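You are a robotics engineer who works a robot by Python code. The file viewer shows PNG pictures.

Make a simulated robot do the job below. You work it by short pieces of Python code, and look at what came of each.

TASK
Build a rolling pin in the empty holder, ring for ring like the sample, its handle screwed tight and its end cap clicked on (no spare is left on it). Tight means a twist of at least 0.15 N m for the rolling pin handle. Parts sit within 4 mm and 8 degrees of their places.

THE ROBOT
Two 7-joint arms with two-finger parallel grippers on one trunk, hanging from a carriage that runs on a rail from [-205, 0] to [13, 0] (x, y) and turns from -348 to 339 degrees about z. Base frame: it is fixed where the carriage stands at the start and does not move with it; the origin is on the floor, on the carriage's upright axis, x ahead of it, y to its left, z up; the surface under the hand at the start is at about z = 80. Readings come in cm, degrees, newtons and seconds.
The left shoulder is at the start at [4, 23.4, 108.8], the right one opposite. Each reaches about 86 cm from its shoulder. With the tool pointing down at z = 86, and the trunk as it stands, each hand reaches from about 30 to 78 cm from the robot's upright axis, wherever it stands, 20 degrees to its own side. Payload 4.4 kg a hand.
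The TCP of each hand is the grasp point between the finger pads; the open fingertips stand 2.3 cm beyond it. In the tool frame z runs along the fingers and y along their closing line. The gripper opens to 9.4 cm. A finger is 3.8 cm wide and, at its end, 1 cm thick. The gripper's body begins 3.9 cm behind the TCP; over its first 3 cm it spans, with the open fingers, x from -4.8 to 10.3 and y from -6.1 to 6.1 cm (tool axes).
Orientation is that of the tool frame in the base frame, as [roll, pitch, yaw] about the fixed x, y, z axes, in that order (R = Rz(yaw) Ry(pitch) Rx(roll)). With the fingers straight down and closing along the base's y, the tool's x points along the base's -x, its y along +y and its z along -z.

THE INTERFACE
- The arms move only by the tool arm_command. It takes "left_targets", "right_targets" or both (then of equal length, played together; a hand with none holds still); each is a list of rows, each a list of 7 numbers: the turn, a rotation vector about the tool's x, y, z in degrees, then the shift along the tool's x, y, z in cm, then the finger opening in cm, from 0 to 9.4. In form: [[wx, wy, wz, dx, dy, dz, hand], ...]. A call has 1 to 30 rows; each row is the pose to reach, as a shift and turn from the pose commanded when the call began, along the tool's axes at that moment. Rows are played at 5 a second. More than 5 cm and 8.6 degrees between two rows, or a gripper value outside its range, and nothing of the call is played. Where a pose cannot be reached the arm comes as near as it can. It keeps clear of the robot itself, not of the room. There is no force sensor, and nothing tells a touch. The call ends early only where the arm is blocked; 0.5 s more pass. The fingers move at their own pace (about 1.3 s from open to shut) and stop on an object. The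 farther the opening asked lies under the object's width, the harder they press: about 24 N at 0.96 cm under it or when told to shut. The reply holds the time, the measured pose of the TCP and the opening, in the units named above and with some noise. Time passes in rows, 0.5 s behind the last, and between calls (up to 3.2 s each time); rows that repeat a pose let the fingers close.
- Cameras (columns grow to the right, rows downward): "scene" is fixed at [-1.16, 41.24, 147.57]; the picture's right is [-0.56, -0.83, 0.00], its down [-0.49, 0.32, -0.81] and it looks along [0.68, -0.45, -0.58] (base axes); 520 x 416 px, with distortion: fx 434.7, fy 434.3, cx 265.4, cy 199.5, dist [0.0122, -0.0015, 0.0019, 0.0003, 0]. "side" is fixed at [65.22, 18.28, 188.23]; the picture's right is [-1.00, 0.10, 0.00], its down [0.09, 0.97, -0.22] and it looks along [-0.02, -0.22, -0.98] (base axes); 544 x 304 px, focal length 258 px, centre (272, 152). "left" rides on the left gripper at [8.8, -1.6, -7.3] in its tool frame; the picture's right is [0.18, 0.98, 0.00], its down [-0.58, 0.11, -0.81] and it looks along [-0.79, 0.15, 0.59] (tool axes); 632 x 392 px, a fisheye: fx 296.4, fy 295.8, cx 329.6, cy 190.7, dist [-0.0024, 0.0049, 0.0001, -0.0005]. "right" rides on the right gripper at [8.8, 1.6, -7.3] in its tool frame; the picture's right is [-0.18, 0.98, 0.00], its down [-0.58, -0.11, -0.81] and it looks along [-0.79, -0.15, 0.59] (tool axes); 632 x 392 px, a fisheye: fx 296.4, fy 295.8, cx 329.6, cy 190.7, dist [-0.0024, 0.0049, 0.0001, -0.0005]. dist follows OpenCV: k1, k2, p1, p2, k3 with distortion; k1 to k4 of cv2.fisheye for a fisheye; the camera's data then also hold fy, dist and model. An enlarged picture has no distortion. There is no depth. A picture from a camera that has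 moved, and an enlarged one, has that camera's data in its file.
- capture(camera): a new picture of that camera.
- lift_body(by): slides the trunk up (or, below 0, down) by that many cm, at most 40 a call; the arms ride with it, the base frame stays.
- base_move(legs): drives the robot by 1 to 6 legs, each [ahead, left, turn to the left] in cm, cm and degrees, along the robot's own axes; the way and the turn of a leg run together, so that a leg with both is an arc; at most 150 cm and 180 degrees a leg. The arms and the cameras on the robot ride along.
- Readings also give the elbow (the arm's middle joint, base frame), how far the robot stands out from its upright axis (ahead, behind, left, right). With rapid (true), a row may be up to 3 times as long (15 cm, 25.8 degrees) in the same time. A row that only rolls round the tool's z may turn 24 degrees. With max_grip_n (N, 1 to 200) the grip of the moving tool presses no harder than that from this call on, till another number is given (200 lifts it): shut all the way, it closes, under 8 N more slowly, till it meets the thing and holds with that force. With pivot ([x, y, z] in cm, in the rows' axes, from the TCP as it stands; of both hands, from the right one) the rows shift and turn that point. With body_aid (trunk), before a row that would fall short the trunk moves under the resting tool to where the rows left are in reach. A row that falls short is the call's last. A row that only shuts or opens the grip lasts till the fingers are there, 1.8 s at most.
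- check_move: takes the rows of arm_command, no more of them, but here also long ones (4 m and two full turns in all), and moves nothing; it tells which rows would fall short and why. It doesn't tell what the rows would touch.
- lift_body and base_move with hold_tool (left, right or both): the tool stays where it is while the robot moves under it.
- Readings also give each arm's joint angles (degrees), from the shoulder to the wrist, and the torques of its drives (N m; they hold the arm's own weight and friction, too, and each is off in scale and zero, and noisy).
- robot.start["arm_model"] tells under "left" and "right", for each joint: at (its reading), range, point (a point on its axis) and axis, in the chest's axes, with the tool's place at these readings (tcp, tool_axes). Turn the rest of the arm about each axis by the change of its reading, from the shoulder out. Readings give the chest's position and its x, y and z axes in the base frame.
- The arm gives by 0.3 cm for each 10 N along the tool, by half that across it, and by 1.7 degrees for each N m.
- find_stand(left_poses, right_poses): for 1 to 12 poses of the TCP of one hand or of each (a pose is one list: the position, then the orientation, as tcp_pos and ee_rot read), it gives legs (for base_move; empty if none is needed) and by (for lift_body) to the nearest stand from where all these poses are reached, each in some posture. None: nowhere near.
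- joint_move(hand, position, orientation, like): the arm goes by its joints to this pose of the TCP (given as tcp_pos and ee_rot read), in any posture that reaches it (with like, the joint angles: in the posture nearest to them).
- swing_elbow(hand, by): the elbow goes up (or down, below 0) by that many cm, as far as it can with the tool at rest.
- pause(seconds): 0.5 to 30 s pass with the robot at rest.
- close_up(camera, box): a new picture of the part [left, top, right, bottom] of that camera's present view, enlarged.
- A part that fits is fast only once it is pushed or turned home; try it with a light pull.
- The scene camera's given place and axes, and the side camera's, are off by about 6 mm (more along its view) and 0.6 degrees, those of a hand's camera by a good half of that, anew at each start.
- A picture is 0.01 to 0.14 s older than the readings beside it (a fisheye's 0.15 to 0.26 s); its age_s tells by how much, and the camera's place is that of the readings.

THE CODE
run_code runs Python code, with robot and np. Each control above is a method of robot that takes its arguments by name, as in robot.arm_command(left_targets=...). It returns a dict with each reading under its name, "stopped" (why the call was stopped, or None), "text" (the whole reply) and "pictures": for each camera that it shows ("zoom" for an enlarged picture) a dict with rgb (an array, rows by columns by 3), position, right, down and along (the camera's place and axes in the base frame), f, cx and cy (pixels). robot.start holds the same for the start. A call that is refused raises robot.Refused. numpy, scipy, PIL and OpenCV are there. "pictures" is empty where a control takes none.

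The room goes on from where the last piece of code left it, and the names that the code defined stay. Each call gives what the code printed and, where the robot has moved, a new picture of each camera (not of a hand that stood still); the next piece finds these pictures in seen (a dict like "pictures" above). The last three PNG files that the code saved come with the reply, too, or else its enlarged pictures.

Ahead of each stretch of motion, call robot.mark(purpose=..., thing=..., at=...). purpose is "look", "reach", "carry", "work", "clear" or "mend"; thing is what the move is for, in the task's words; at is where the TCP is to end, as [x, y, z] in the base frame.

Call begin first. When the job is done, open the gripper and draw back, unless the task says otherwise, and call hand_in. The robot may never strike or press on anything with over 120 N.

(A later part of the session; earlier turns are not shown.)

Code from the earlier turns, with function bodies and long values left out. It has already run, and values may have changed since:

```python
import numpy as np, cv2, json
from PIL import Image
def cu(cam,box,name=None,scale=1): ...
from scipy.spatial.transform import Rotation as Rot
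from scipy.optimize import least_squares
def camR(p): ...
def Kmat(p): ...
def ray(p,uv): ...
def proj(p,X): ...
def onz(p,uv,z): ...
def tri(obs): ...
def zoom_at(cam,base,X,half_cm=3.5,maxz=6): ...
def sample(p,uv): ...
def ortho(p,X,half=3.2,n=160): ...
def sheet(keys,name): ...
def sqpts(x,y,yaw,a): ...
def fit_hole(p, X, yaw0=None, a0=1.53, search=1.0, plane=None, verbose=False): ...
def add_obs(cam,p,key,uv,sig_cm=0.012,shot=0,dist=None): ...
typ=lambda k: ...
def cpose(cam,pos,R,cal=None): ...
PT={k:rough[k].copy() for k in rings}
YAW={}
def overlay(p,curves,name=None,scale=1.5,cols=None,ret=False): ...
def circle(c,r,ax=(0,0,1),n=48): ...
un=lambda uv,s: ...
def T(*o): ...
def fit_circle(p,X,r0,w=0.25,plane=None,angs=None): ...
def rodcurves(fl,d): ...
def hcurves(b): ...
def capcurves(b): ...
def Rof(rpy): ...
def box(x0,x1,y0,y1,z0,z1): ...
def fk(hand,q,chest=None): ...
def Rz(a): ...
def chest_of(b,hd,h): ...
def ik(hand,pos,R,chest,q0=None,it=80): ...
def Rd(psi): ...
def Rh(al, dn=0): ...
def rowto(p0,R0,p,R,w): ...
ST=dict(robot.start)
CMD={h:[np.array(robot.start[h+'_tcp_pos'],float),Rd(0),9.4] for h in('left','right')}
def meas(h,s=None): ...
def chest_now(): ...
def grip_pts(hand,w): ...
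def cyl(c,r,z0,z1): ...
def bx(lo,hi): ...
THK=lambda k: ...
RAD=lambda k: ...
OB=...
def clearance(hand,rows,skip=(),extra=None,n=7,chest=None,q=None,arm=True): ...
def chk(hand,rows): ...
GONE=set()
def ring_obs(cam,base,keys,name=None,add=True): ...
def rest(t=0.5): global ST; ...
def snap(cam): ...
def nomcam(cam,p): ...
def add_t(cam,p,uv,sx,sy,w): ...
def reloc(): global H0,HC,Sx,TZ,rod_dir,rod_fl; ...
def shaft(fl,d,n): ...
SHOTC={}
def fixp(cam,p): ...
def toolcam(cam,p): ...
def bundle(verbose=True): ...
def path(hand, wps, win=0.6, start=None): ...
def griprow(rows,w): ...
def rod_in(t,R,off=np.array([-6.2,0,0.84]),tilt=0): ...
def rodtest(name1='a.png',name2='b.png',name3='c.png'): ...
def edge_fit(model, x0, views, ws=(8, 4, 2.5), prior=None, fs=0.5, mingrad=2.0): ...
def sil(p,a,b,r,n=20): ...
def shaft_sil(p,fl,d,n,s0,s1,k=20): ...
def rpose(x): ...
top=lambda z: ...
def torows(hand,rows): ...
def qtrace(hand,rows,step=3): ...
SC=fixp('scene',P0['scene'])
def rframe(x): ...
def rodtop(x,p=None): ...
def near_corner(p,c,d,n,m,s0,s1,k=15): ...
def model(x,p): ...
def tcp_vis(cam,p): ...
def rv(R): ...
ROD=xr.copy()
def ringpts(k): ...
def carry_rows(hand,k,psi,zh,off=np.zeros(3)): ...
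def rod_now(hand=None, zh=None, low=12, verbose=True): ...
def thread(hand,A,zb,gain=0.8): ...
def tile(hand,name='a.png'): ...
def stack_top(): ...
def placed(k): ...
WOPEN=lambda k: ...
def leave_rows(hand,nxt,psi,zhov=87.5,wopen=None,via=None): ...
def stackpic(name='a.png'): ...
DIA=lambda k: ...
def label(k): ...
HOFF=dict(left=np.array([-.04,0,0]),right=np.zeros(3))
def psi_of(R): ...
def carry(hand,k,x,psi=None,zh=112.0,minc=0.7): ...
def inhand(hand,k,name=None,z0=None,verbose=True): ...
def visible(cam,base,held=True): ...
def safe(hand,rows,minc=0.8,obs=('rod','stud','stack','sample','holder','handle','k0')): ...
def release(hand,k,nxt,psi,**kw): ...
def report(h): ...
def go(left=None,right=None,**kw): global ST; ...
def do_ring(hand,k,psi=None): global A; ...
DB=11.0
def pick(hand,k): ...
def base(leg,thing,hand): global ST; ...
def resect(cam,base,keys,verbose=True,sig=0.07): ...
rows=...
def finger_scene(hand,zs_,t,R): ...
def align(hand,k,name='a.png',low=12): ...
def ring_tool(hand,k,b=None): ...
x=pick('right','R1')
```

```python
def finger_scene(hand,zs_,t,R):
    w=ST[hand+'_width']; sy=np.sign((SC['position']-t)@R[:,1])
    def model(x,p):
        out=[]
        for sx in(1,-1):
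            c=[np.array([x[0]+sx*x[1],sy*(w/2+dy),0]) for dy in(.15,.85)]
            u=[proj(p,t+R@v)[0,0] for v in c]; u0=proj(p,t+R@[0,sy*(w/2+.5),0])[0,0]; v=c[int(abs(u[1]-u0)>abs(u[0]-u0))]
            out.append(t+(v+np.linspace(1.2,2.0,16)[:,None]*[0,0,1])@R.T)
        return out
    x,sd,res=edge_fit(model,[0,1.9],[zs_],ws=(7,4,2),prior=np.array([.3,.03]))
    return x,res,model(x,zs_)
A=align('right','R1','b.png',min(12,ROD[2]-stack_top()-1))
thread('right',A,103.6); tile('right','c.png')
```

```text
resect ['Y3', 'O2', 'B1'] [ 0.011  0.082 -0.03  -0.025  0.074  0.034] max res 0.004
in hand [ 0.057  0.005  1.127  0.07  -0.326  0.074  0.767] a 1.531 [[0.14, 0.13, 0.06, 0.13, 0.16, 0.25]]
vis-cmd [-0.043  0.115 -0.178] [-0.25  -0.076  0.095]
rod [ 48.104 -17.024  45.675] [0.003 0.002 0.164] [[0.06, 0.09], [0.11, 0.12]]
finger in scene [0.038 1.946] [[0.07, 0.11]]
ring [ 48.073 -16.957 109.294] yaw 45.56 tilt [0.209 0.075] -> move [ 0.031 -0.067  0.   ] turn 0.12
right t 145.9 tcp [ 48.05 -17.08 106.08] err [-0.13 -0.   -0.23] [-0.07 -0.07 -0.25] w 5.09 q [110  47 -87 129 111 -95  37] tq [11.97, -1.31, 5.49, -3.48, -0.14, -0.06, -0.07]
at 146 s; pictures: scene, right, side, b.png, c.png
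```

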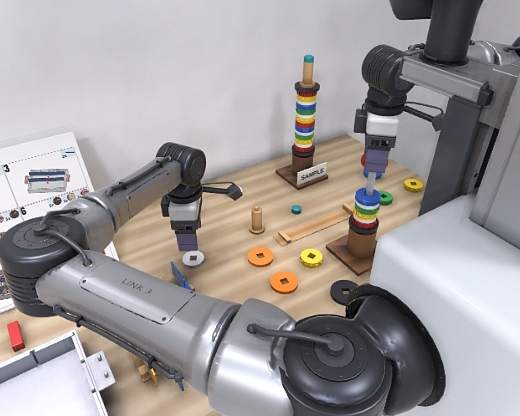

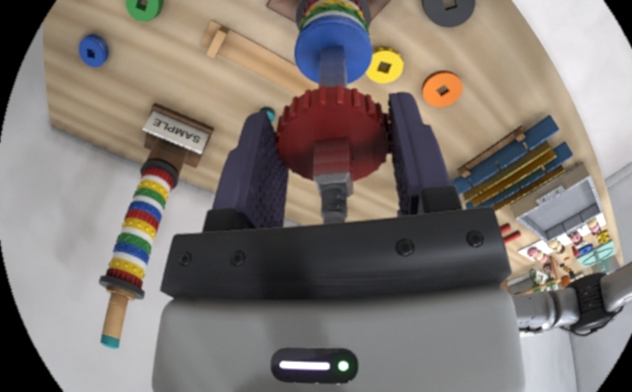

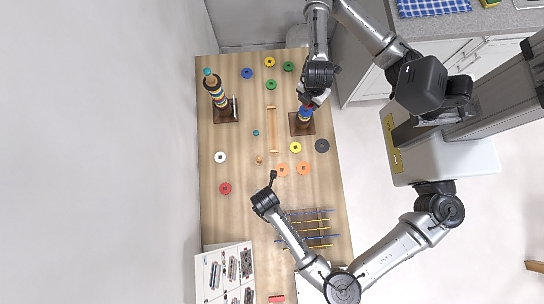

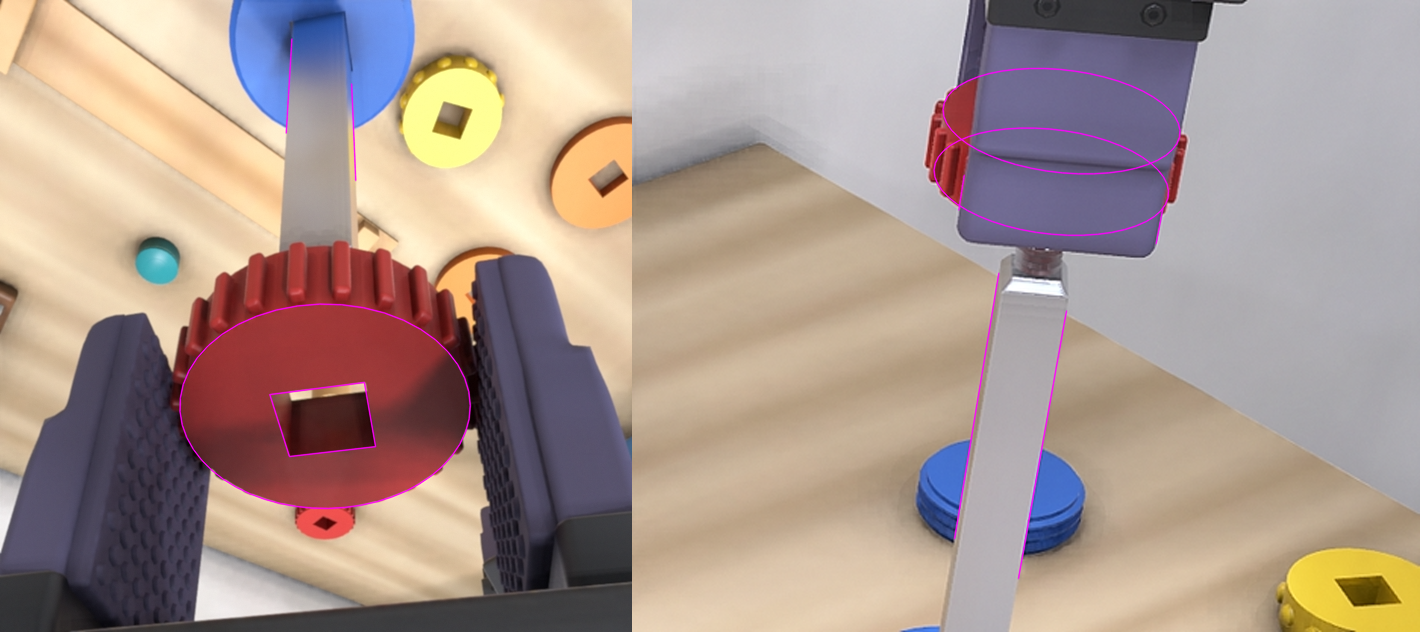

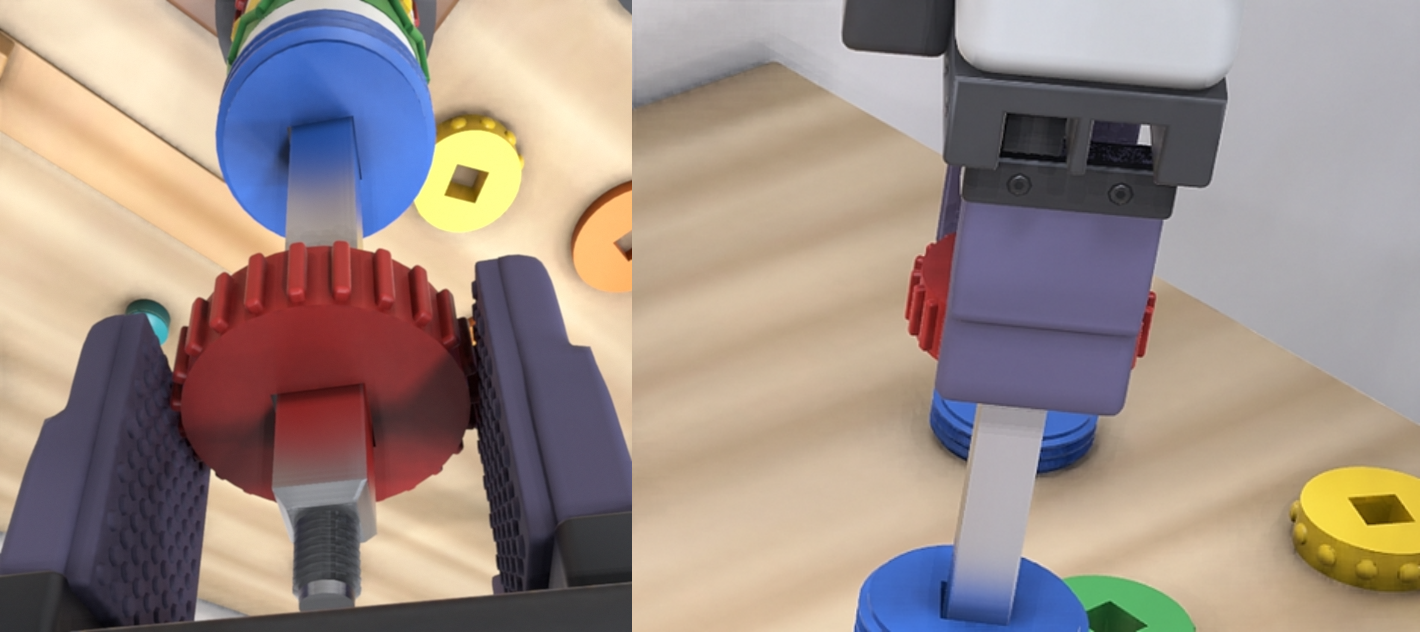

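```python
def rod_now(hand=None,zh=None,low=12,verbose=True):
    zs_=fixp('scene',zoom_at('scene',SC,np.r_[ROD[:2],106],3)); V=[zs_]+([fixp(hand,zh)] if hand else [])
    def model(x,p):
        c,d,n,m=rframe([x[0],x[1],ROD[2],x[2],0,0])
        if p is zs_: return shaft_sil(p,c,d,n,-min(low,7),-.2)
        return shaft_sil(p,c,d,n,-low,-min(2.0,low-.3))
    x,sd,res=edge_fit(model,[ROD[0],ROD[1],ROD[3]],V,ws=(7,4,2),prior=np.array([.1,.1,1]))
    if verbose: print('rod',x,sd,res)
    return x,V,[model(x,p) for p in V]
def align(hand,k,name='a.png',low=12):
    b=snap(hand); resect(hand,b,visible(hand,b)); x,hh,z,im=inhand(hand,k)
    t,R=tcp_vis(hand,b); yaw=(R@Rz(x[3]))[:,0]; yaw=np.degrees(np.arctan2(-yaw[1],-yaw[0]))
    print('vis-cmd',t-CMD[hand][0],rv(R@CMD[hand][1].T))
    xr_,V,cv=rod_now(hand,z,low)
    xf,res,cf=finger_scene(hand,V[0],t,R); print('finger in scene',xf,res)
    if abs(xf[0])<.2 and abs(xf[1]-1.93)<.05: t=t+R[:,0]*(xf[0]-.03)*.7
    ring=t+R@(x[:3]+[0,0,THK(k)])
    ax=R@Rot.from_rotvec(np.radians([x[4],x[5],0])).apply([0,0,-1]); r=3.19 if k[0]=='K' else 2.4
    cs=[circle(ring,r,ax),circle(ring+ax*THK(k),r,ax)]
    i2=overlay(V[0],cv[0]+cs+cf,scale=632/417,ret=True); i1=overlay(V[1],cv[1]+cs[1:]+[np.c_[sqpts(ring[0],ring[1],yaw,1.53),np.full(4,ring[2]+THK(k))][[0,1,2,3,0]]],scale=1,ret=True)
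    Image.fromarray(np.hstack([i1,i2[:632]])).save(name)
    d=np.r_[xr_[:2]-ring[:2],0]; dy=(xr_[2]-yaw+45)%90-45
    print('ring',ring,'yaw %.2f'%yaw,'tilt',np.degrees(ax[:2]),'-> move',d,'turn %.2f'%dy)
    return dict(d=d,dyaw=dy,ring=ring,rod=xr_,x=x,t=t)
HOFF['right']=np.array([-.03,.1,-.12])
release('right','R1','Y1',YAW['Y1']+90); stackpic('a.png')
do_ring('right','Y1')
```

```text
16 rows; clear: [('stud', (1.14, 'finger', 2)), ('rod', (1.91, 'finger', 0)), ('Y1', (3.84, 'finger', 15)), ('G1', (4.36, 'finger', 15)), ('table', (5.2, 'finger', 15))] other (23.72, 'finger', 0)
  q end [ 100.   73. -111.   98.   91.  -78.  -39.] elbow [ 29. -58. 110.] ikerr 0.0
right t 150.6 tcp [ 59.3  -47.89  87.44] err [ 0.04  0.06 -0.06] [-0.31 -0.18 -0.02] w 6.38 q [ 86  74 -94  98  88 -82 -39] tq [10.65, 1.19, 7.41, -0.21, 0.05, -0.07, -0.1]
resect ['Y1', 'G1'] [-0.033  0.093  0.008 -0.032 -0.014 -0.01 ] max res 0.002
Y1 seen [-0.001  0.004] yaw -26.3 a 1.534 rms 0.000 off [ 0.161  0.054 -0.045] [-0.276 -0.2   -0.082]
6 rows; clear: [('table', (0.22, 'finger', 5)), ('G1', (1.94, 'finger', 5)), ('B1', (5.29, 'finger', 5)), ('G2', (5.88, 'finger', 5))] other (46.43, 'body', 0)
right t 154.0 tcp [ 59.24 -48.    82.43] err [ 0.11 -0.01 -0.09] [-0.31 -0.18  0.38] w 5.1 q [ 84  72 -99  96  86 -76 -39] tq [10.46, 2.97, 6.98, 0.47, -0.05, -0.1, -0.06]
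in hand [ 0.107  0.005  1.039  0.28  -0.258 -0.076  0.765] a 1.543 [[0.21, 0.06, 0.07, 0.21, 0.17, 0.1]]
18 rows; clear: [('stud', (1.13, 'load', 15)), ('rod', (2.44, 'load', 17)), ('G1', (2.54, 'finger', 0)), ('B1', (5.58, 'finger', 0)), ('G2', (5.88, 'finger', 2))] other (24.78, 'load', 17)
  q end [ 136.   44. -110.  123.  125.  -85.   26.] elbow [ 36. -47. 129.] ikerr 0.0
right t 157.9 tcp [ 48.1  -16.91 111.89] err [-0.1   0.11 -0.23] [-0.07 -0.07  0.51] w 5.1 q [ 115   45  -83  123  118 -100   36] tq [12.28, -2.03, 5.87, -5.19, 0.06, -0.11, -0.08]
resect ['Y3', 'O2', 'B1'] [-0.006  0.011 -0.046  0.006  0.002  0.047] max res 0.003
in hand [ 0.08   0.003  1.058  0.248 -0.315 -0.336  0.766] a 1.547 [[0.13, 0.03, 0.08, 0.23, 0.17, 0.15]]
vis-cmd [-0.016  0.074 -0.201] [-0.065  0.005  0.497]
rod [ 48.107 -17.027  45.727] [0.003 0.002 0.157] [[0.06, 0.1], [0.17, 0.1]]
finger in scene [0.023 1.937] [[0.04, 0.02]]
ring [ 48.132 -17.005 109.462] yaw 45.94 tilt [-0.    -0.395] -> move [-0.025 -0.023  0.   ] turn -0.21
right t 160.6 tcp [ 48.19 -16.97 106.1 ] err [ 0.01  0.07 -0.16] [-0.07 -0.07  0.12] w 5.1 q [109  47 -87 129 111 -95  37] tq [11.31, -1.93, 5.87, -3.31, -0.15, 0.04, 0.02]
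at 161 s; pictures: scene, side, a.png, b.png, c.png
```

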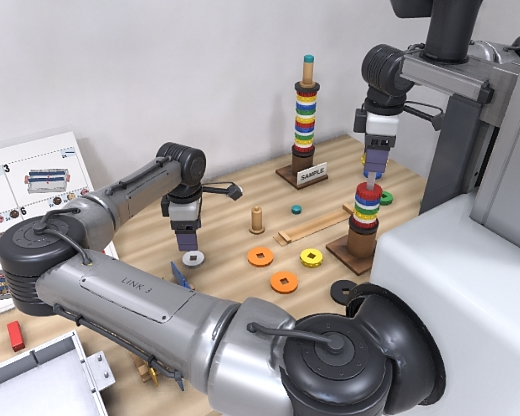

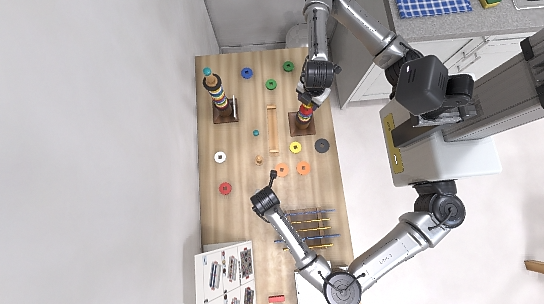

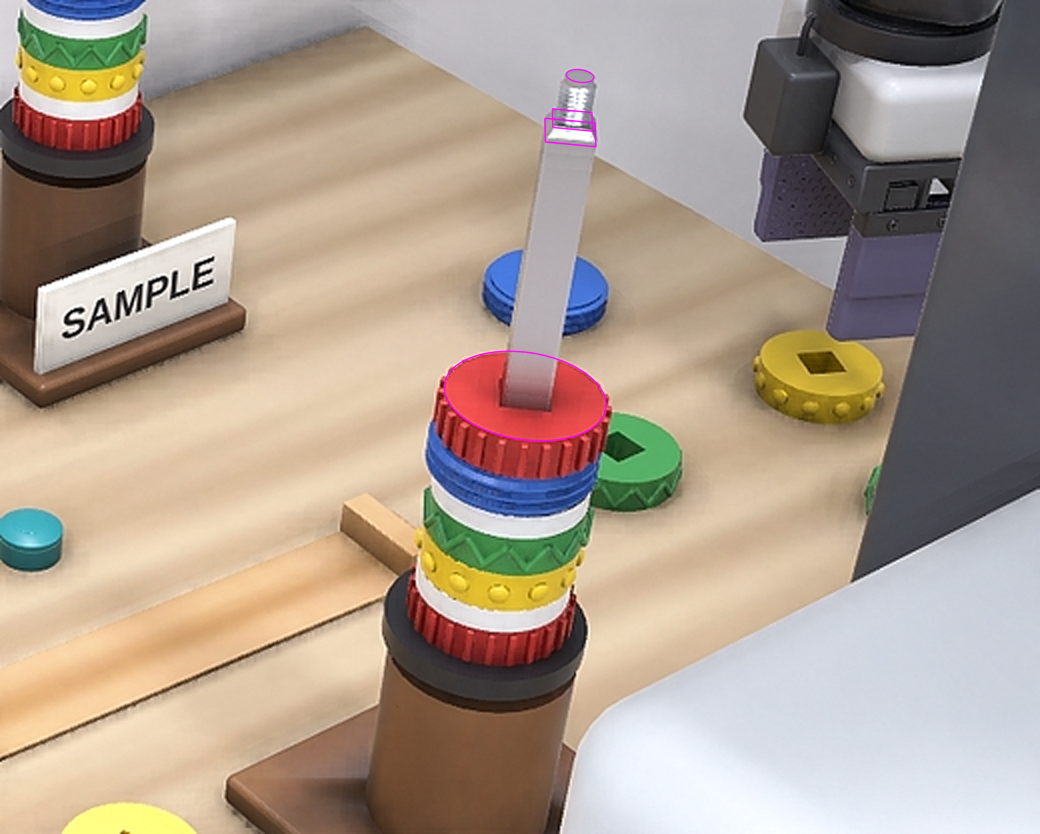

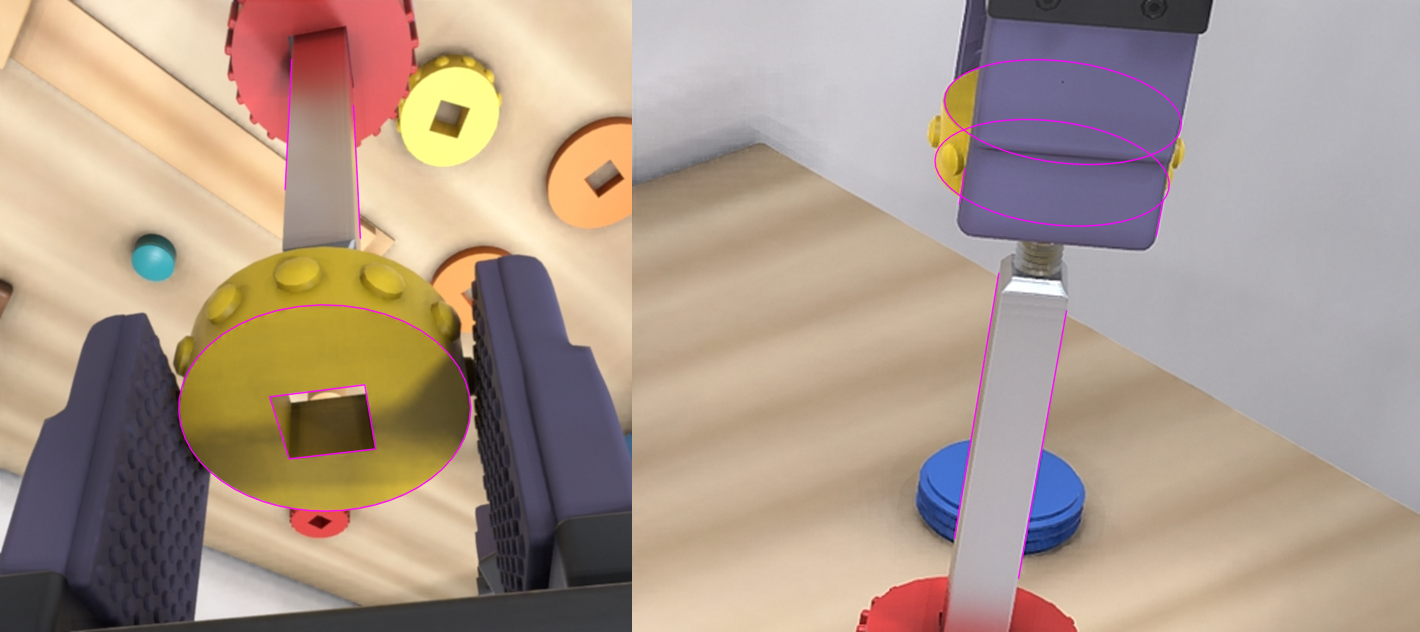

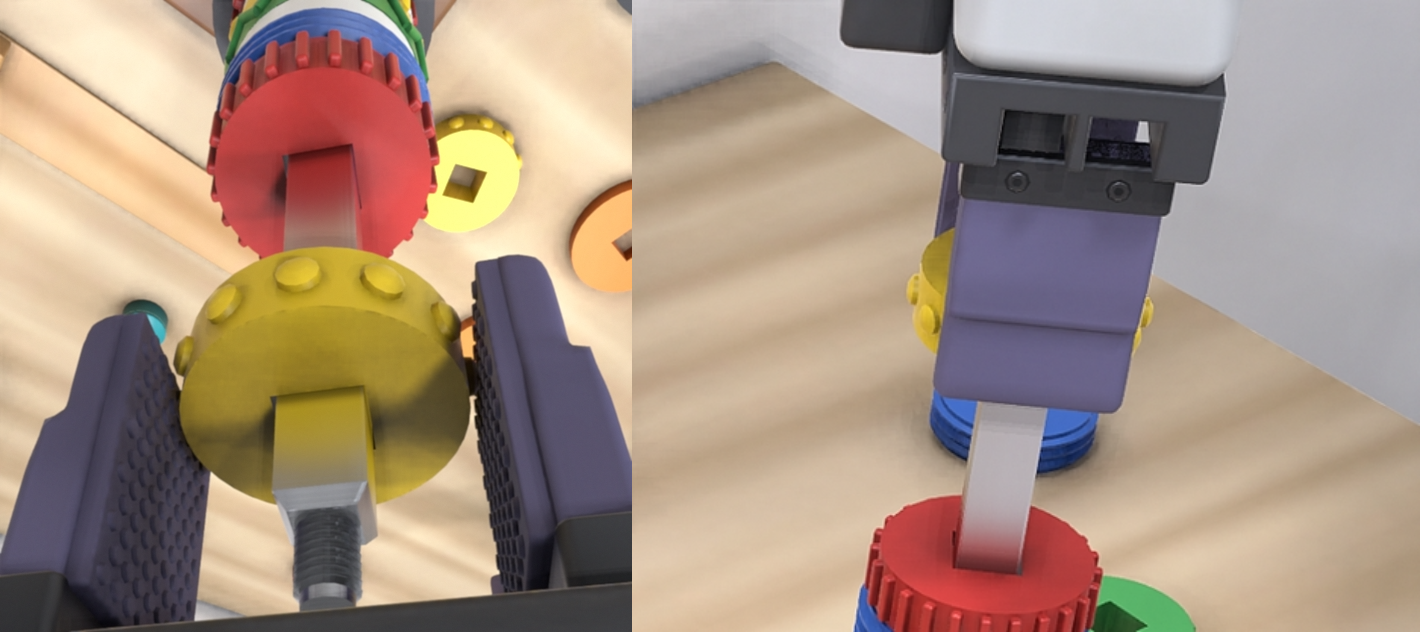

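```python
release('right','Y1','G2',YAW['G2']); stackpic('a.png')
HOFF['left']=np.array([-.04,0,0])
do_ring('left','W3')
```

```text
14 rows; clear: [('stud', (1.15, 'finger', 2)), ('rod', (1.91, 'finger', 0)), ('G2', (3.85, 'finger', 13)), ('table', (5.2, 'finger', 13)), ('cradle', (5.66, 'finger', 13))] other (23.69, 'finger', 0)
  q end [  99.   64. -111.  107.   90.  -77.   43.] elbow [ 34. -56. 111.] ikerr 0.0
right t 164.7 tcp [ 59.43 -36.69  87.33] err [-0.19 -0.04 -0.17] [-0.2  -0.1   0.02] w 6.4 q [  91   65 -100  107   87  -81   43] tq [12.44, -0.16, 7.23, 0.32, 0.09, -0.05, -0.06]
resect ['W3', 'R3'] [ 0.057 -0.104  0.016  0.014 -0.012  0.048] max res 0.004
W3 seen [ 0.001 -0.003] yaw -32.0 a 1.534 rms 0.001 off [-0.032  0.011  0.027] [-0.031 -0.084 -0.254]
7 rows; clear: [('table', (0.12, 'finger', 6)), ('rack', (0.96, 'finger', 3)), ('rail', (3.38, 'finger', 5)), ('handle', (5.94, 'cam', 6))] other (34.94, 'cam', 2)
left t 168.3 tcp [66.65 15.44 82.41] err [ 0.12 -0.05 -0.01] [-0.24 -0.2  -0.24] w 4.74 q [ 84  33 -98  92  84 -79 117] tq [18.11, 2.42, 6.49, 1.0, 0.1, -0.03, 0.18]
in hand [-0.022 -0.006  1.675 -0.07  -0.12  -0.104  0.764] a 1.524 [[0.04, 1.01, 0.15, 0.07, 0.12, 0.09]]
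19 rows; clear: [('stud', (1.04, 'load', 16)), ('rack', (1.28, 'finger', 0)), ('rod', (2.33, 'load', 18)), ('rail', (3.98, 'finger', 0)), ('handle', (5.97, 'cam', 0))] other (13.71, 'finger', 18)
  q end [125.  -7. -95.  86. 125. -84. 135.] elbow [ 45.  16. 130.] ikerr 0.0
left t 172.3 tcp [ 47.95 -16.93 111.92] err [-0.16  0.08 -0.08] [-0.42 -0.14 -0.34] w 4.72 q [111  -8 -80  86 111 -98 142] tq [14.45, 7.8, 6.3, -2.97, -0.07, 0.05, 0.25]
resect ['K1', 'Y3'] [-0.087 -0.006 -0.007 -0.009  0.026  0.   ] max res 0.005
in hand [-0.032 -0.002  1.692 -0.402 -0.127 -0.114  0.77 ] a 1.534 [[0.1, 0.37, 0.2, 0.12, 0.22, 0.09]]
vis-cmd [-0.174  0.143  0.017] [-0.27  -0.241 -0.45 ]
rod [ 48.081 -16.998  44.739] [0.002 0.003 0.178] [[0.23, 0.37], [0.33, 0.27]]
finger in scene [-0.053  1.964] [[0.03, 0.05]]
ring [ 48.017 -16.816 109.525] yaw 45.29 tilt [-0.231  0.101] -> move [ 0.064 -0.182  0.   ] turn -0.55
left t 174.8 tcp [ 47.95 -17.08 106.11] err [-0.22  0.07  0.03] [-0.43 -0.28 -0.49] w 4.72 q [106  -7 -84  91 106 -93 144] tq [14.91, 6.76, 5.99, -2.61, -0.06, -0.06, 0.18]
at 175 s; pictures: scene, right, left, side, a.png, b.png, c.png
```

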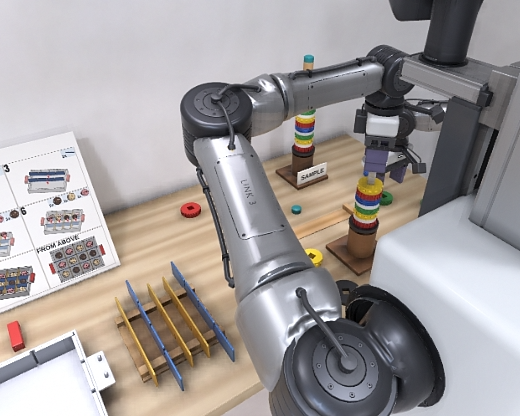

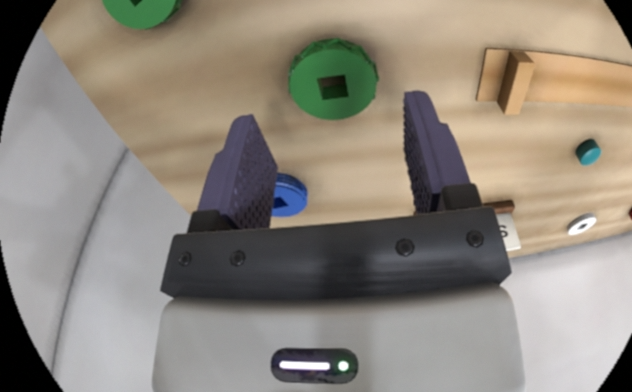

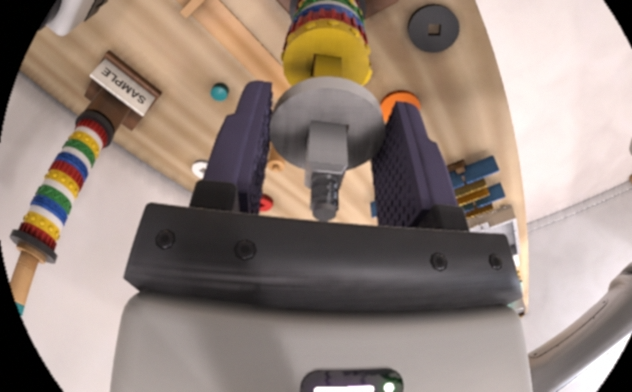

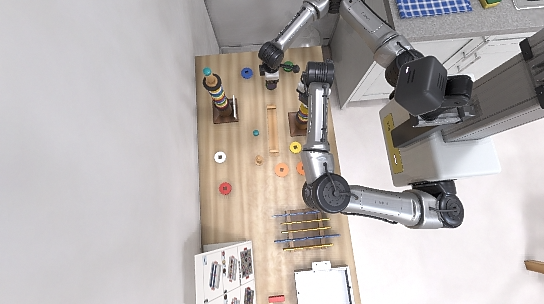

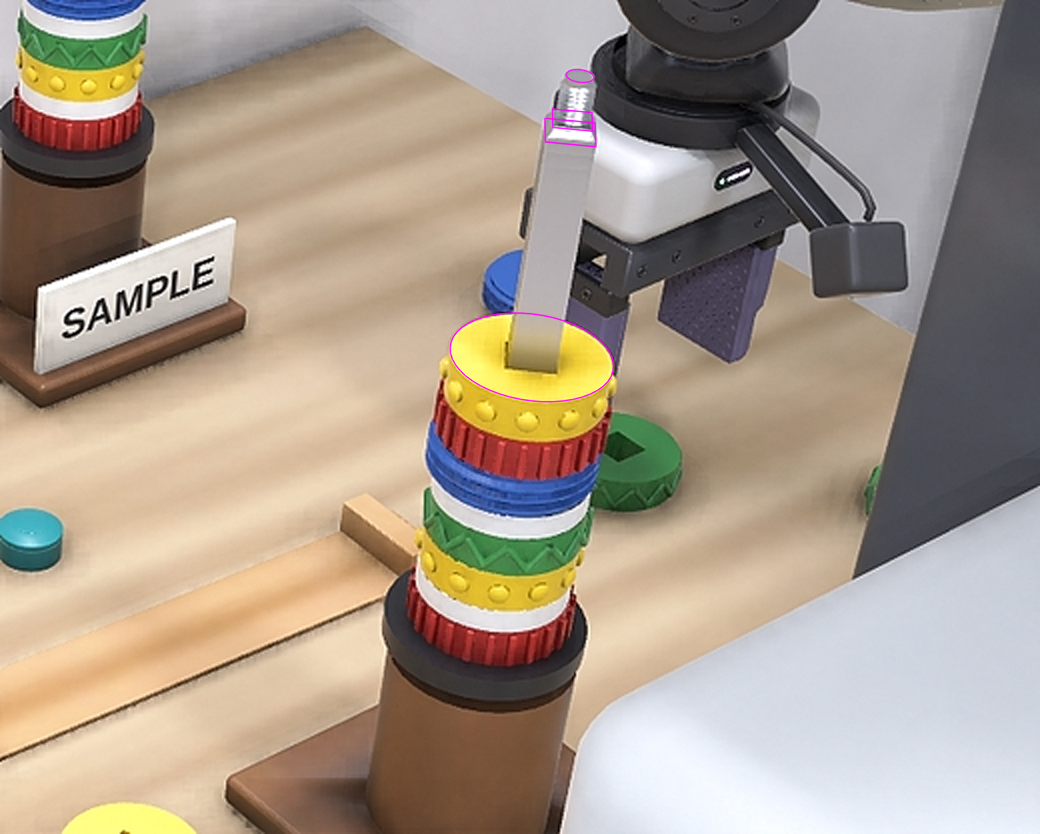

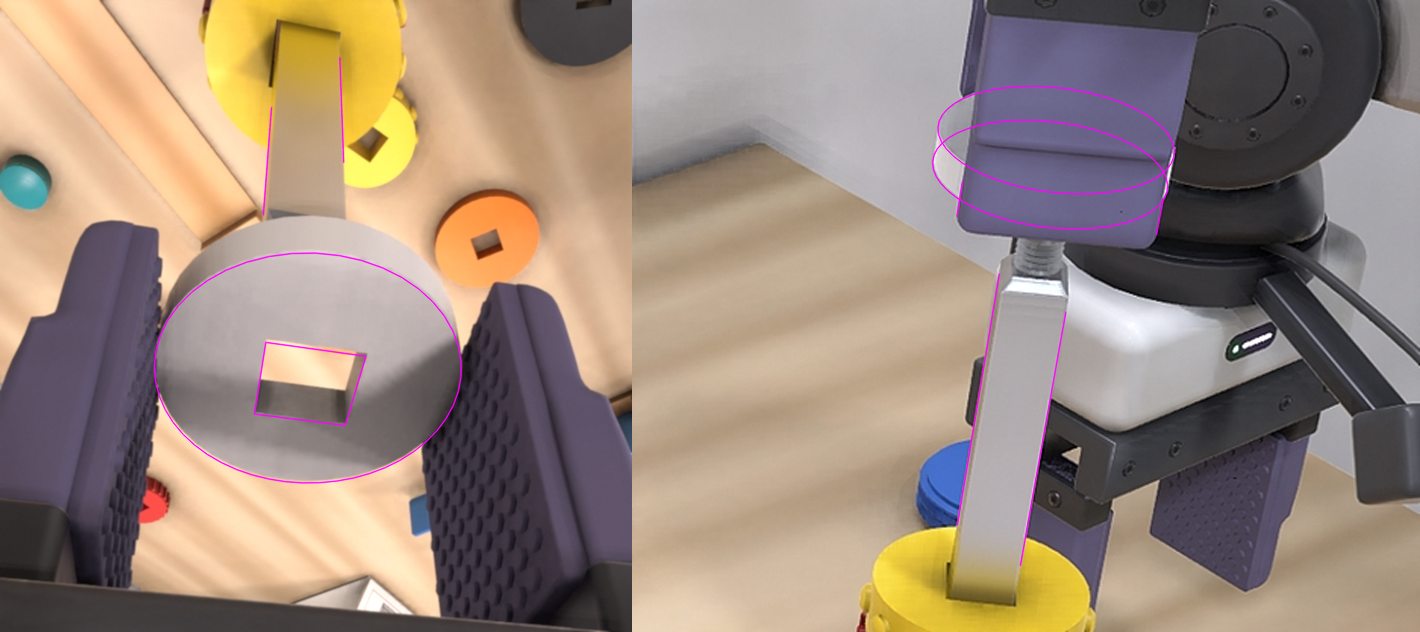

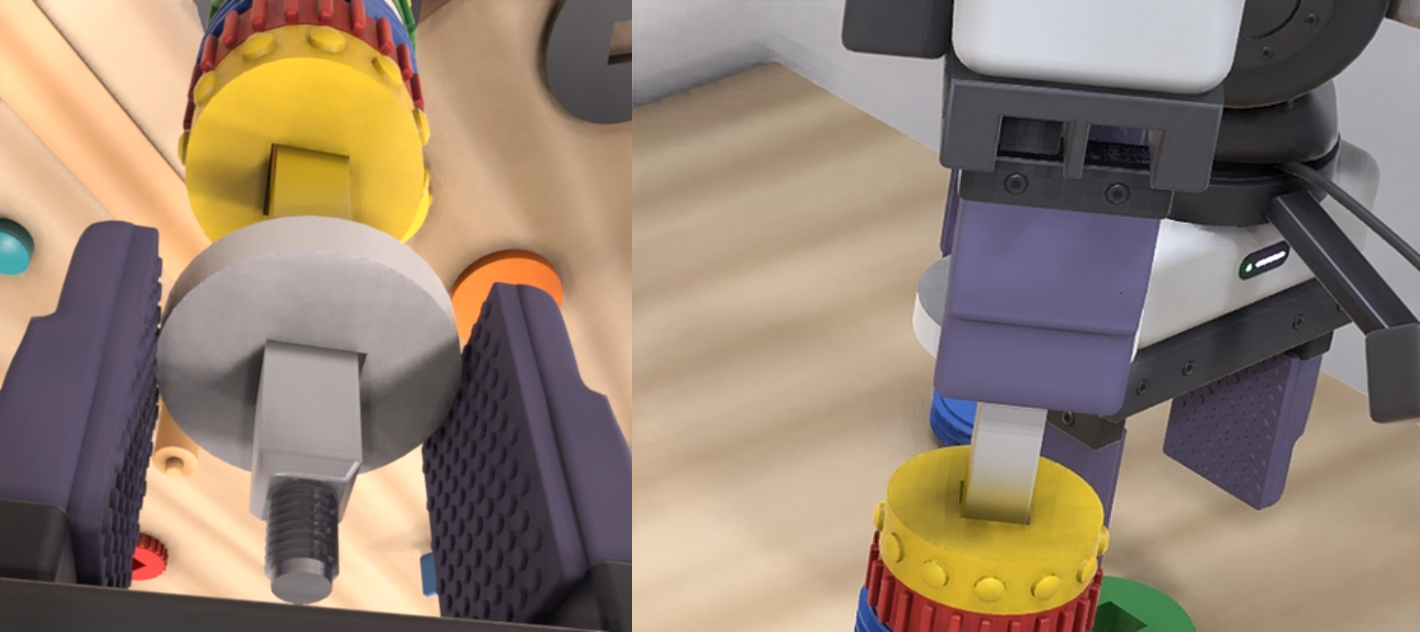

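```python
CMD['left'][0]=CMD['left'][0]+[-.09,.16,.07]; CMD['left'][1]=Rot.from_rotvec(np.radians([-.25,-.08,-.22])).as_matrix()@CMD['left'][1]
HOFF['left']=np.array([-.1,-.02,-.04])
TURN=-16.0; B2=13.0
def preimage(p): return np.r_[DB,0,0]+Rz(-TURN)@(np.array(p)-[B2,0,0])
w4pre=preimage(np.r_[PT['W4'][:2],89.5]); print(w4pre)
release('left','W3',w4pre,YAW['W4']-TURN,wopen=6.2); stackpic('a.png')
do_ring('right','G2')
```

```text
[81.034 14.622 89.5  ]
18 rows; clear: [('rod', (2.1, 'finger', 0)), ('stud', (2.59, 'finger', 0)), ('R3', (5.8, 'finger', 17)), ('wall', (6.67, 'wrist', 17)), ('stack', (6.69, 'finger', 0))] other (12.56, 'finger', 0)
  q end [  93.   13. -107.   47.  103.  -81.   45.] elbow [ 52.  29. 110.] ikerr 0.0
left t 179.9 tcp [80.94 14.61 89.46] err [-0.09 -0.01 -0.04] [ 0.24 -0.15  0.11] w 6.23 q [ 87  14 -89  47  87 -88  46] tq [22.39, 1.33, 4.6, 0.31, -0.07, -0.13, 0.14]
resect ['G2'] [ 0.057  0.028 -0.035 -0.003  0.016  0.009] max res 0.005
G2 seen [0.005 0.002] yaw -0.4 a 1.539 rms 0.001 off [ 0.032  0.033 -0.102] [-0.273  0.017  0.289]
6 rows; clear: [('table', (0.24, 'finger', 5)), ('cradle', (4.11, 'finger', 5)), ('G1', (5.25, 'finger', 5)), ('B1', (6.34, 'finger', 5))] other (40.02, 'body', 0)
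right t 183.3 tcp [ 59.64 -36.74  82.46] err [ 0.04 -0.07 -0.08] [-0.3   0.    0.12] w 5.1 q [  86   64 -102  105   84  -76   43] tq [12.07, 1.52, 7.48, 0.81, -0.03, -0.06, -0.04]
in hand [ 0.041  0.004  1.093  0.327 -0.318  0.052  0.765] a 1.534 [[0.1, 0.04, 0.13, 0.11, 0.14, 0.09]]
17 rows; clear: [('stud', (1.13, 'load', 14)), ('rod', (2.44, 'load', 16)), ('cradle', (4.76, 'finger', 0)), ('G1', (5.58, 'finger', 0)), ('B1', (6.52, 'finger', 0))] other (33.16, 'load', 16)
  q end [ 136.   44. -109.  124.  124.  -85.   27.] elbow [ 36. -47. 129.] ikerr 0.0
right t 187.1 tcp [ 48.05 -17.12 111.95] err [-0.11 -0.05 -0.17] [-0.35 -0.22  0.16] w 5.1 q [ 115   46  -84  124  118 -100   36] tq [11.1, -2.34, 6.47, -4.64, 0.08, 0.05, 0.02]
resect ['Y3', 'O2', 'B1'] [-0.028  0.029 -0.034 -0.017  0.034  0.054] max res 0.003
in hand [ 0.023  0.002  1.113  0.271 -0.41  -0.114  0.768] a 1.538 [[0.06, 0.1, 0.11, 0.14, 0.22, 0.1]]
vis-cmd [-0.026  0.115 -0.229] [-0.368 -0.155  0.192]
rod [ 48.099 -17.024  45.281] [0.003 0.002 0.173] [[0.08, 0.13], [0.21, 0.29]]
finger in scene [0.064 1.939] [[0.03, 0.19]]
ring [ 48.102 -17.004 109.378] yaw 45.66 tilt [0.059 0.   ] -> move [-0.003 -0.019  0.   ] turn -0.38
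right t 189.8 tcp [ 48.17 -16.97 106.  ] err [ 0.02  0.12 -0.34] [-0.35 -0.21  0.04] w 5.1 q [110  47 -88 129 111 -95  38] tq [11.77, -1.14, 5.88, -4.06, -0.11, 0.0, -0.06]
at 190 s; pictures: scene, right, left, side, a.png, b.png, c.png
```

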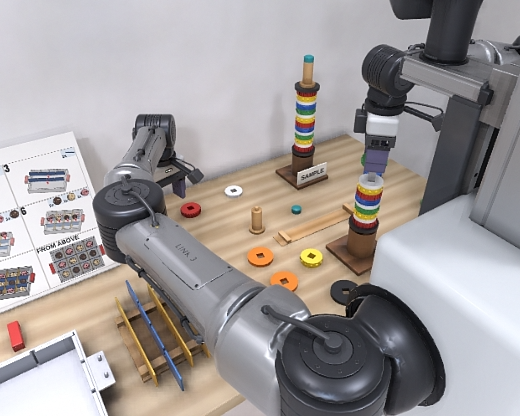

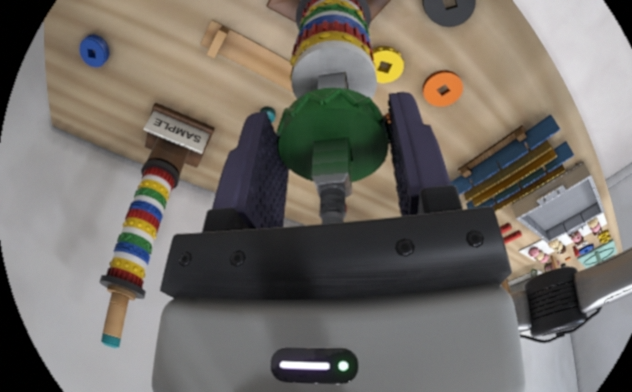

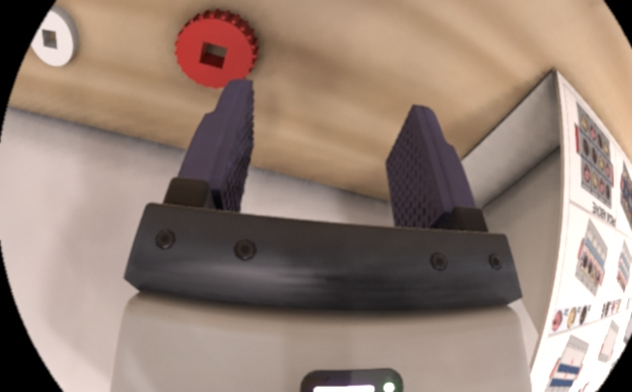

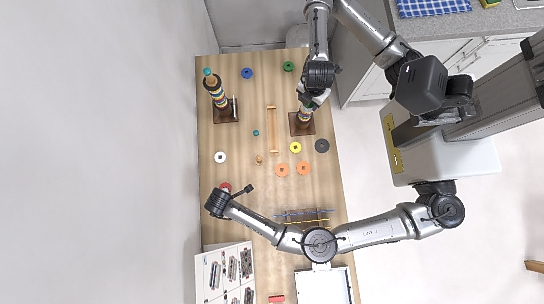

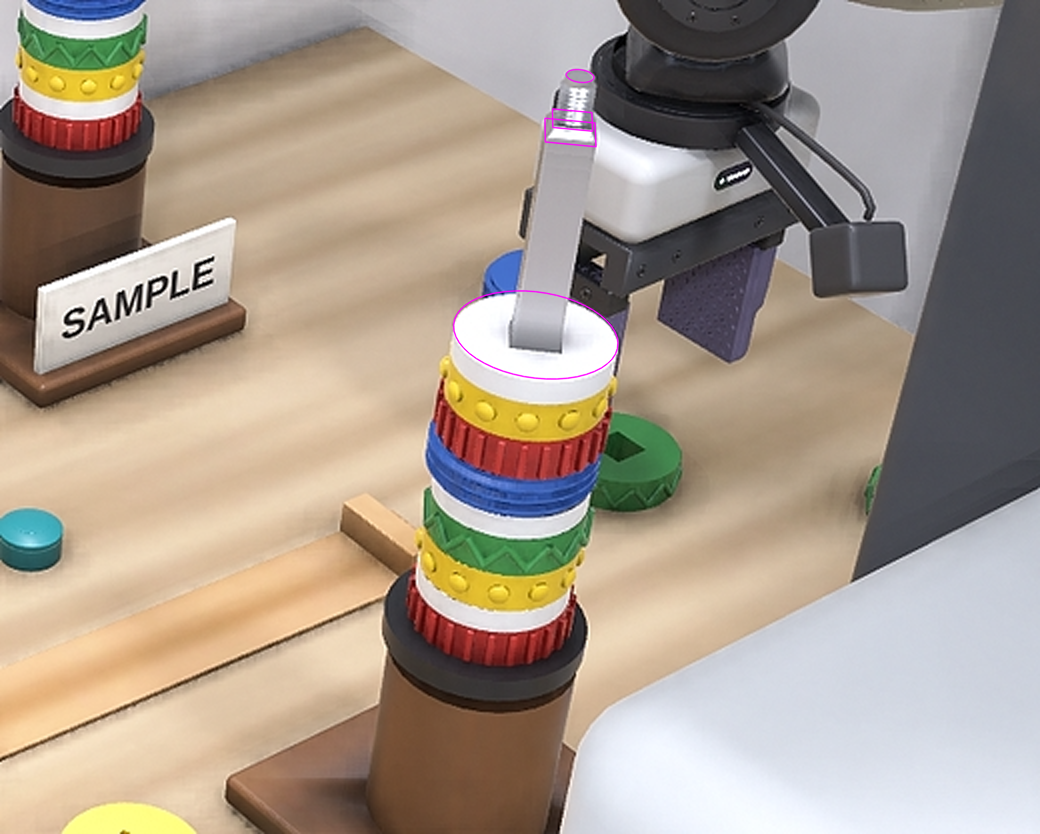

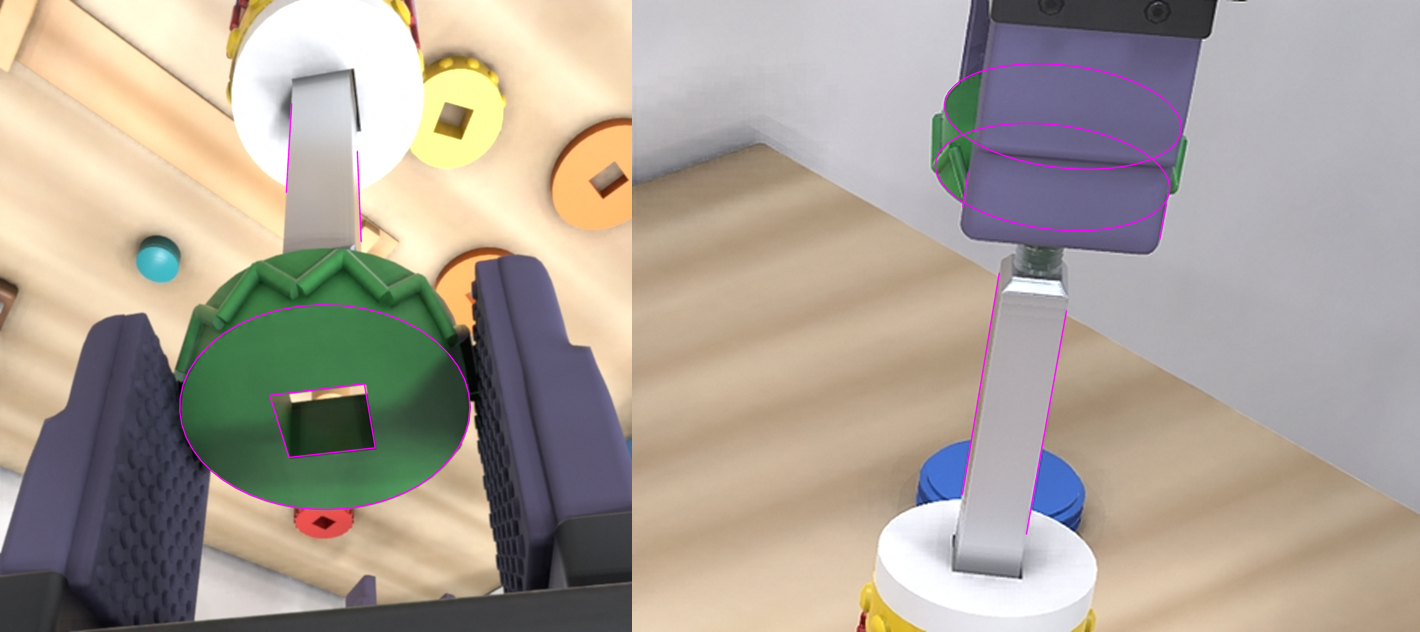

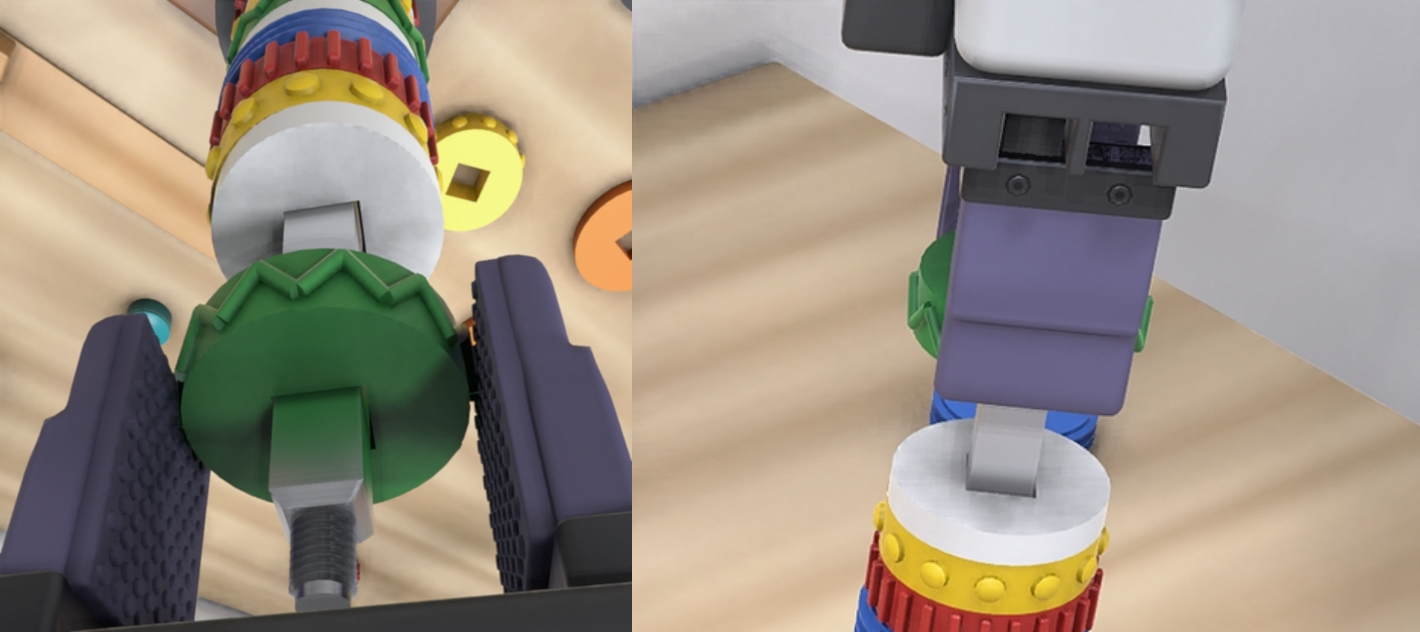

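```python
HOFF['right']=np.array([-.03,.1,-.2])
kb='B2'; pb_=YAW['B2']+90
rows=leave_rows('right',kb,pb_); rows2=rows[1::2]+[(np.r_[PT[kb][:2],82.4],Rd(pb_),6)]
ok='every row' in robot.check_move(right_targets=torows('right',rows2))['text']; print(ok); qtrace('right',rows2,3)
if not ok: kb='B1'; pb_=YAW['B1']
release('right','G2',kb,pb_); stackpic('a.png')
do_ring('right',kb)
```

```text
True
   0 [ 48.2 -17.1 106.4] [118.  47. -97. 129. 114. -89.  35.] 0.0 [ 40. -49. 122.]
   3 [ 44.7 -25.  111.1] [ 140.   59. -112.  131.  123.  -91.    9.] 0.0 [ 30. -54. 125.]
   6 [ 41.1 -33.4  90.6] [ 105.   83. -111.  144.   86.  -85.  -28.] 0.02 [ 23. -60. 110.]
   8 [ 40.9 -33.8  82.4] [  87.   81. -111.  141.   71.  -76.  -29.] 0.0 [ 24. -60. 108.]
14 rows; clear: [('rod', (2.03, 'finger', 0)), ('stud', (2.17, 'finger', 2)), ('B2', (3.85, 'finger', 13)), ('table', (5.2, 'finger', 13)), ('stack', (5.33, 'finger', 0))] other (32.9, 'body', 0)
  q end [  97.   83. -110.  143.   80.  -82.  -30.] elbow [ 22. -60. 109.] ikerr 0.03
right t 193.9 tcp [ 40.96 -33.77  87.36] err [ 0.03  0.07 -0.14] [-0.2  -0.1   0.08] w 6.37 q [ 82  84 -94 143  79 -84 -30] tq [6.62, 2.29, 5.29, 1.78, 0.03, -0.08, -0.07]
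resect ['B2'] [ 0.108 -0.015 -0.058  0.009  0.019  0.007] max res 0.007
B2 seen [ 0.002 -0.002] yaw 1.1 a 1.536 rms 0.000 off [ 0.     0.033 -0.109] [-0.29  -0.097  0.051]
6 rows; clear: [('table', (0.24, 'finger', 5)), ('G1', (8.04, 'finger', 5)), ('plate', (9.3, 'finger', 3)), ('k0', (9.65, 'body', 3))] other (46.29, 'body', 0)
right t 197.1 tcp [ 40.98 -33.96  82.54] err [ 0.05 -0.09  0.  ] [-0.3  -0.11  0.08] w 5.08 q [ 75  82 -98 141  71 -78 -30] tq [5.88, 4.66, 5.37, 3.66, -0.06, -0.06, -0.1]
in hand [-0.005  0.013  0.976 -0.186 -0.109 -0.089  0.764] a 1.555 [[0.25, 0.04, 0.24, 0.14, 0.23, 0.14]]
16 rows; clear: [('stud', (1.19, 'load', 13)), ('rod', (2.52, 'load', 15)), ('stack', (6.03, 'load', 8)), ('G1', (8.38, 'finger', 0)), ('plate', (8.8, 'load', 1))] other (33.23, 'load', 15)
  q end [ 137.   44. -110.  124.  125.  -85.   27.] elbow [ 36. -47. 129.] ikerr 0.0
right t 200.5 tcp [ 48.07 -17.01 112.03] err [-0.06  0.1  -0.17] [-0.21 -0.21  0.18] w 5.08 q [ 115   46  -83  124  118 -100   36] tq [10.93, -1.75, 5.84, -4.88, -0.03, 0.03, -0.04]
resect ['Y3', 'O2', 'B1'] [ 0.014  0.03   0.005 -0.023  0.058  0.03 ] max res 0.004
in hand [-0.047  0.007  1.013 -0.28  -0.078 -0.39   0.767] a 1.562 [[0.1, 0.14, 0.16, 0.17, 0.13, 0.11]]
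vis-cmd [-0.026  0.12  -0.202] [-0.21  -0.12   0.408]
rod [ 48.108 -17.035  45.641] [0.003 0.002 0.155] [[0.07, 0.08], [0.1, 0.22]]
finger in scene [0.059 1.942] [[0.02, 0.06]]
ring [ 48.123 -16.976 109.585] yaw 45.91 tilt [-0.338 -0.124] -> move [-0.015 -0.059  0.   ] turn -0.27
right t 203.1 tcp [ 48.07 -16.99 106.18] err [-0.05  0.17 -0.03] [-0.14 -0.14  0.15] w 5.08 q [109  47 -87 129 111 -95  38] tq [11.54, -1.14, 5.8, -3.81, -0.07, 0.02, -0.12]
at 203 s; pictures: scene, side, a.png, b.png, c.png
```

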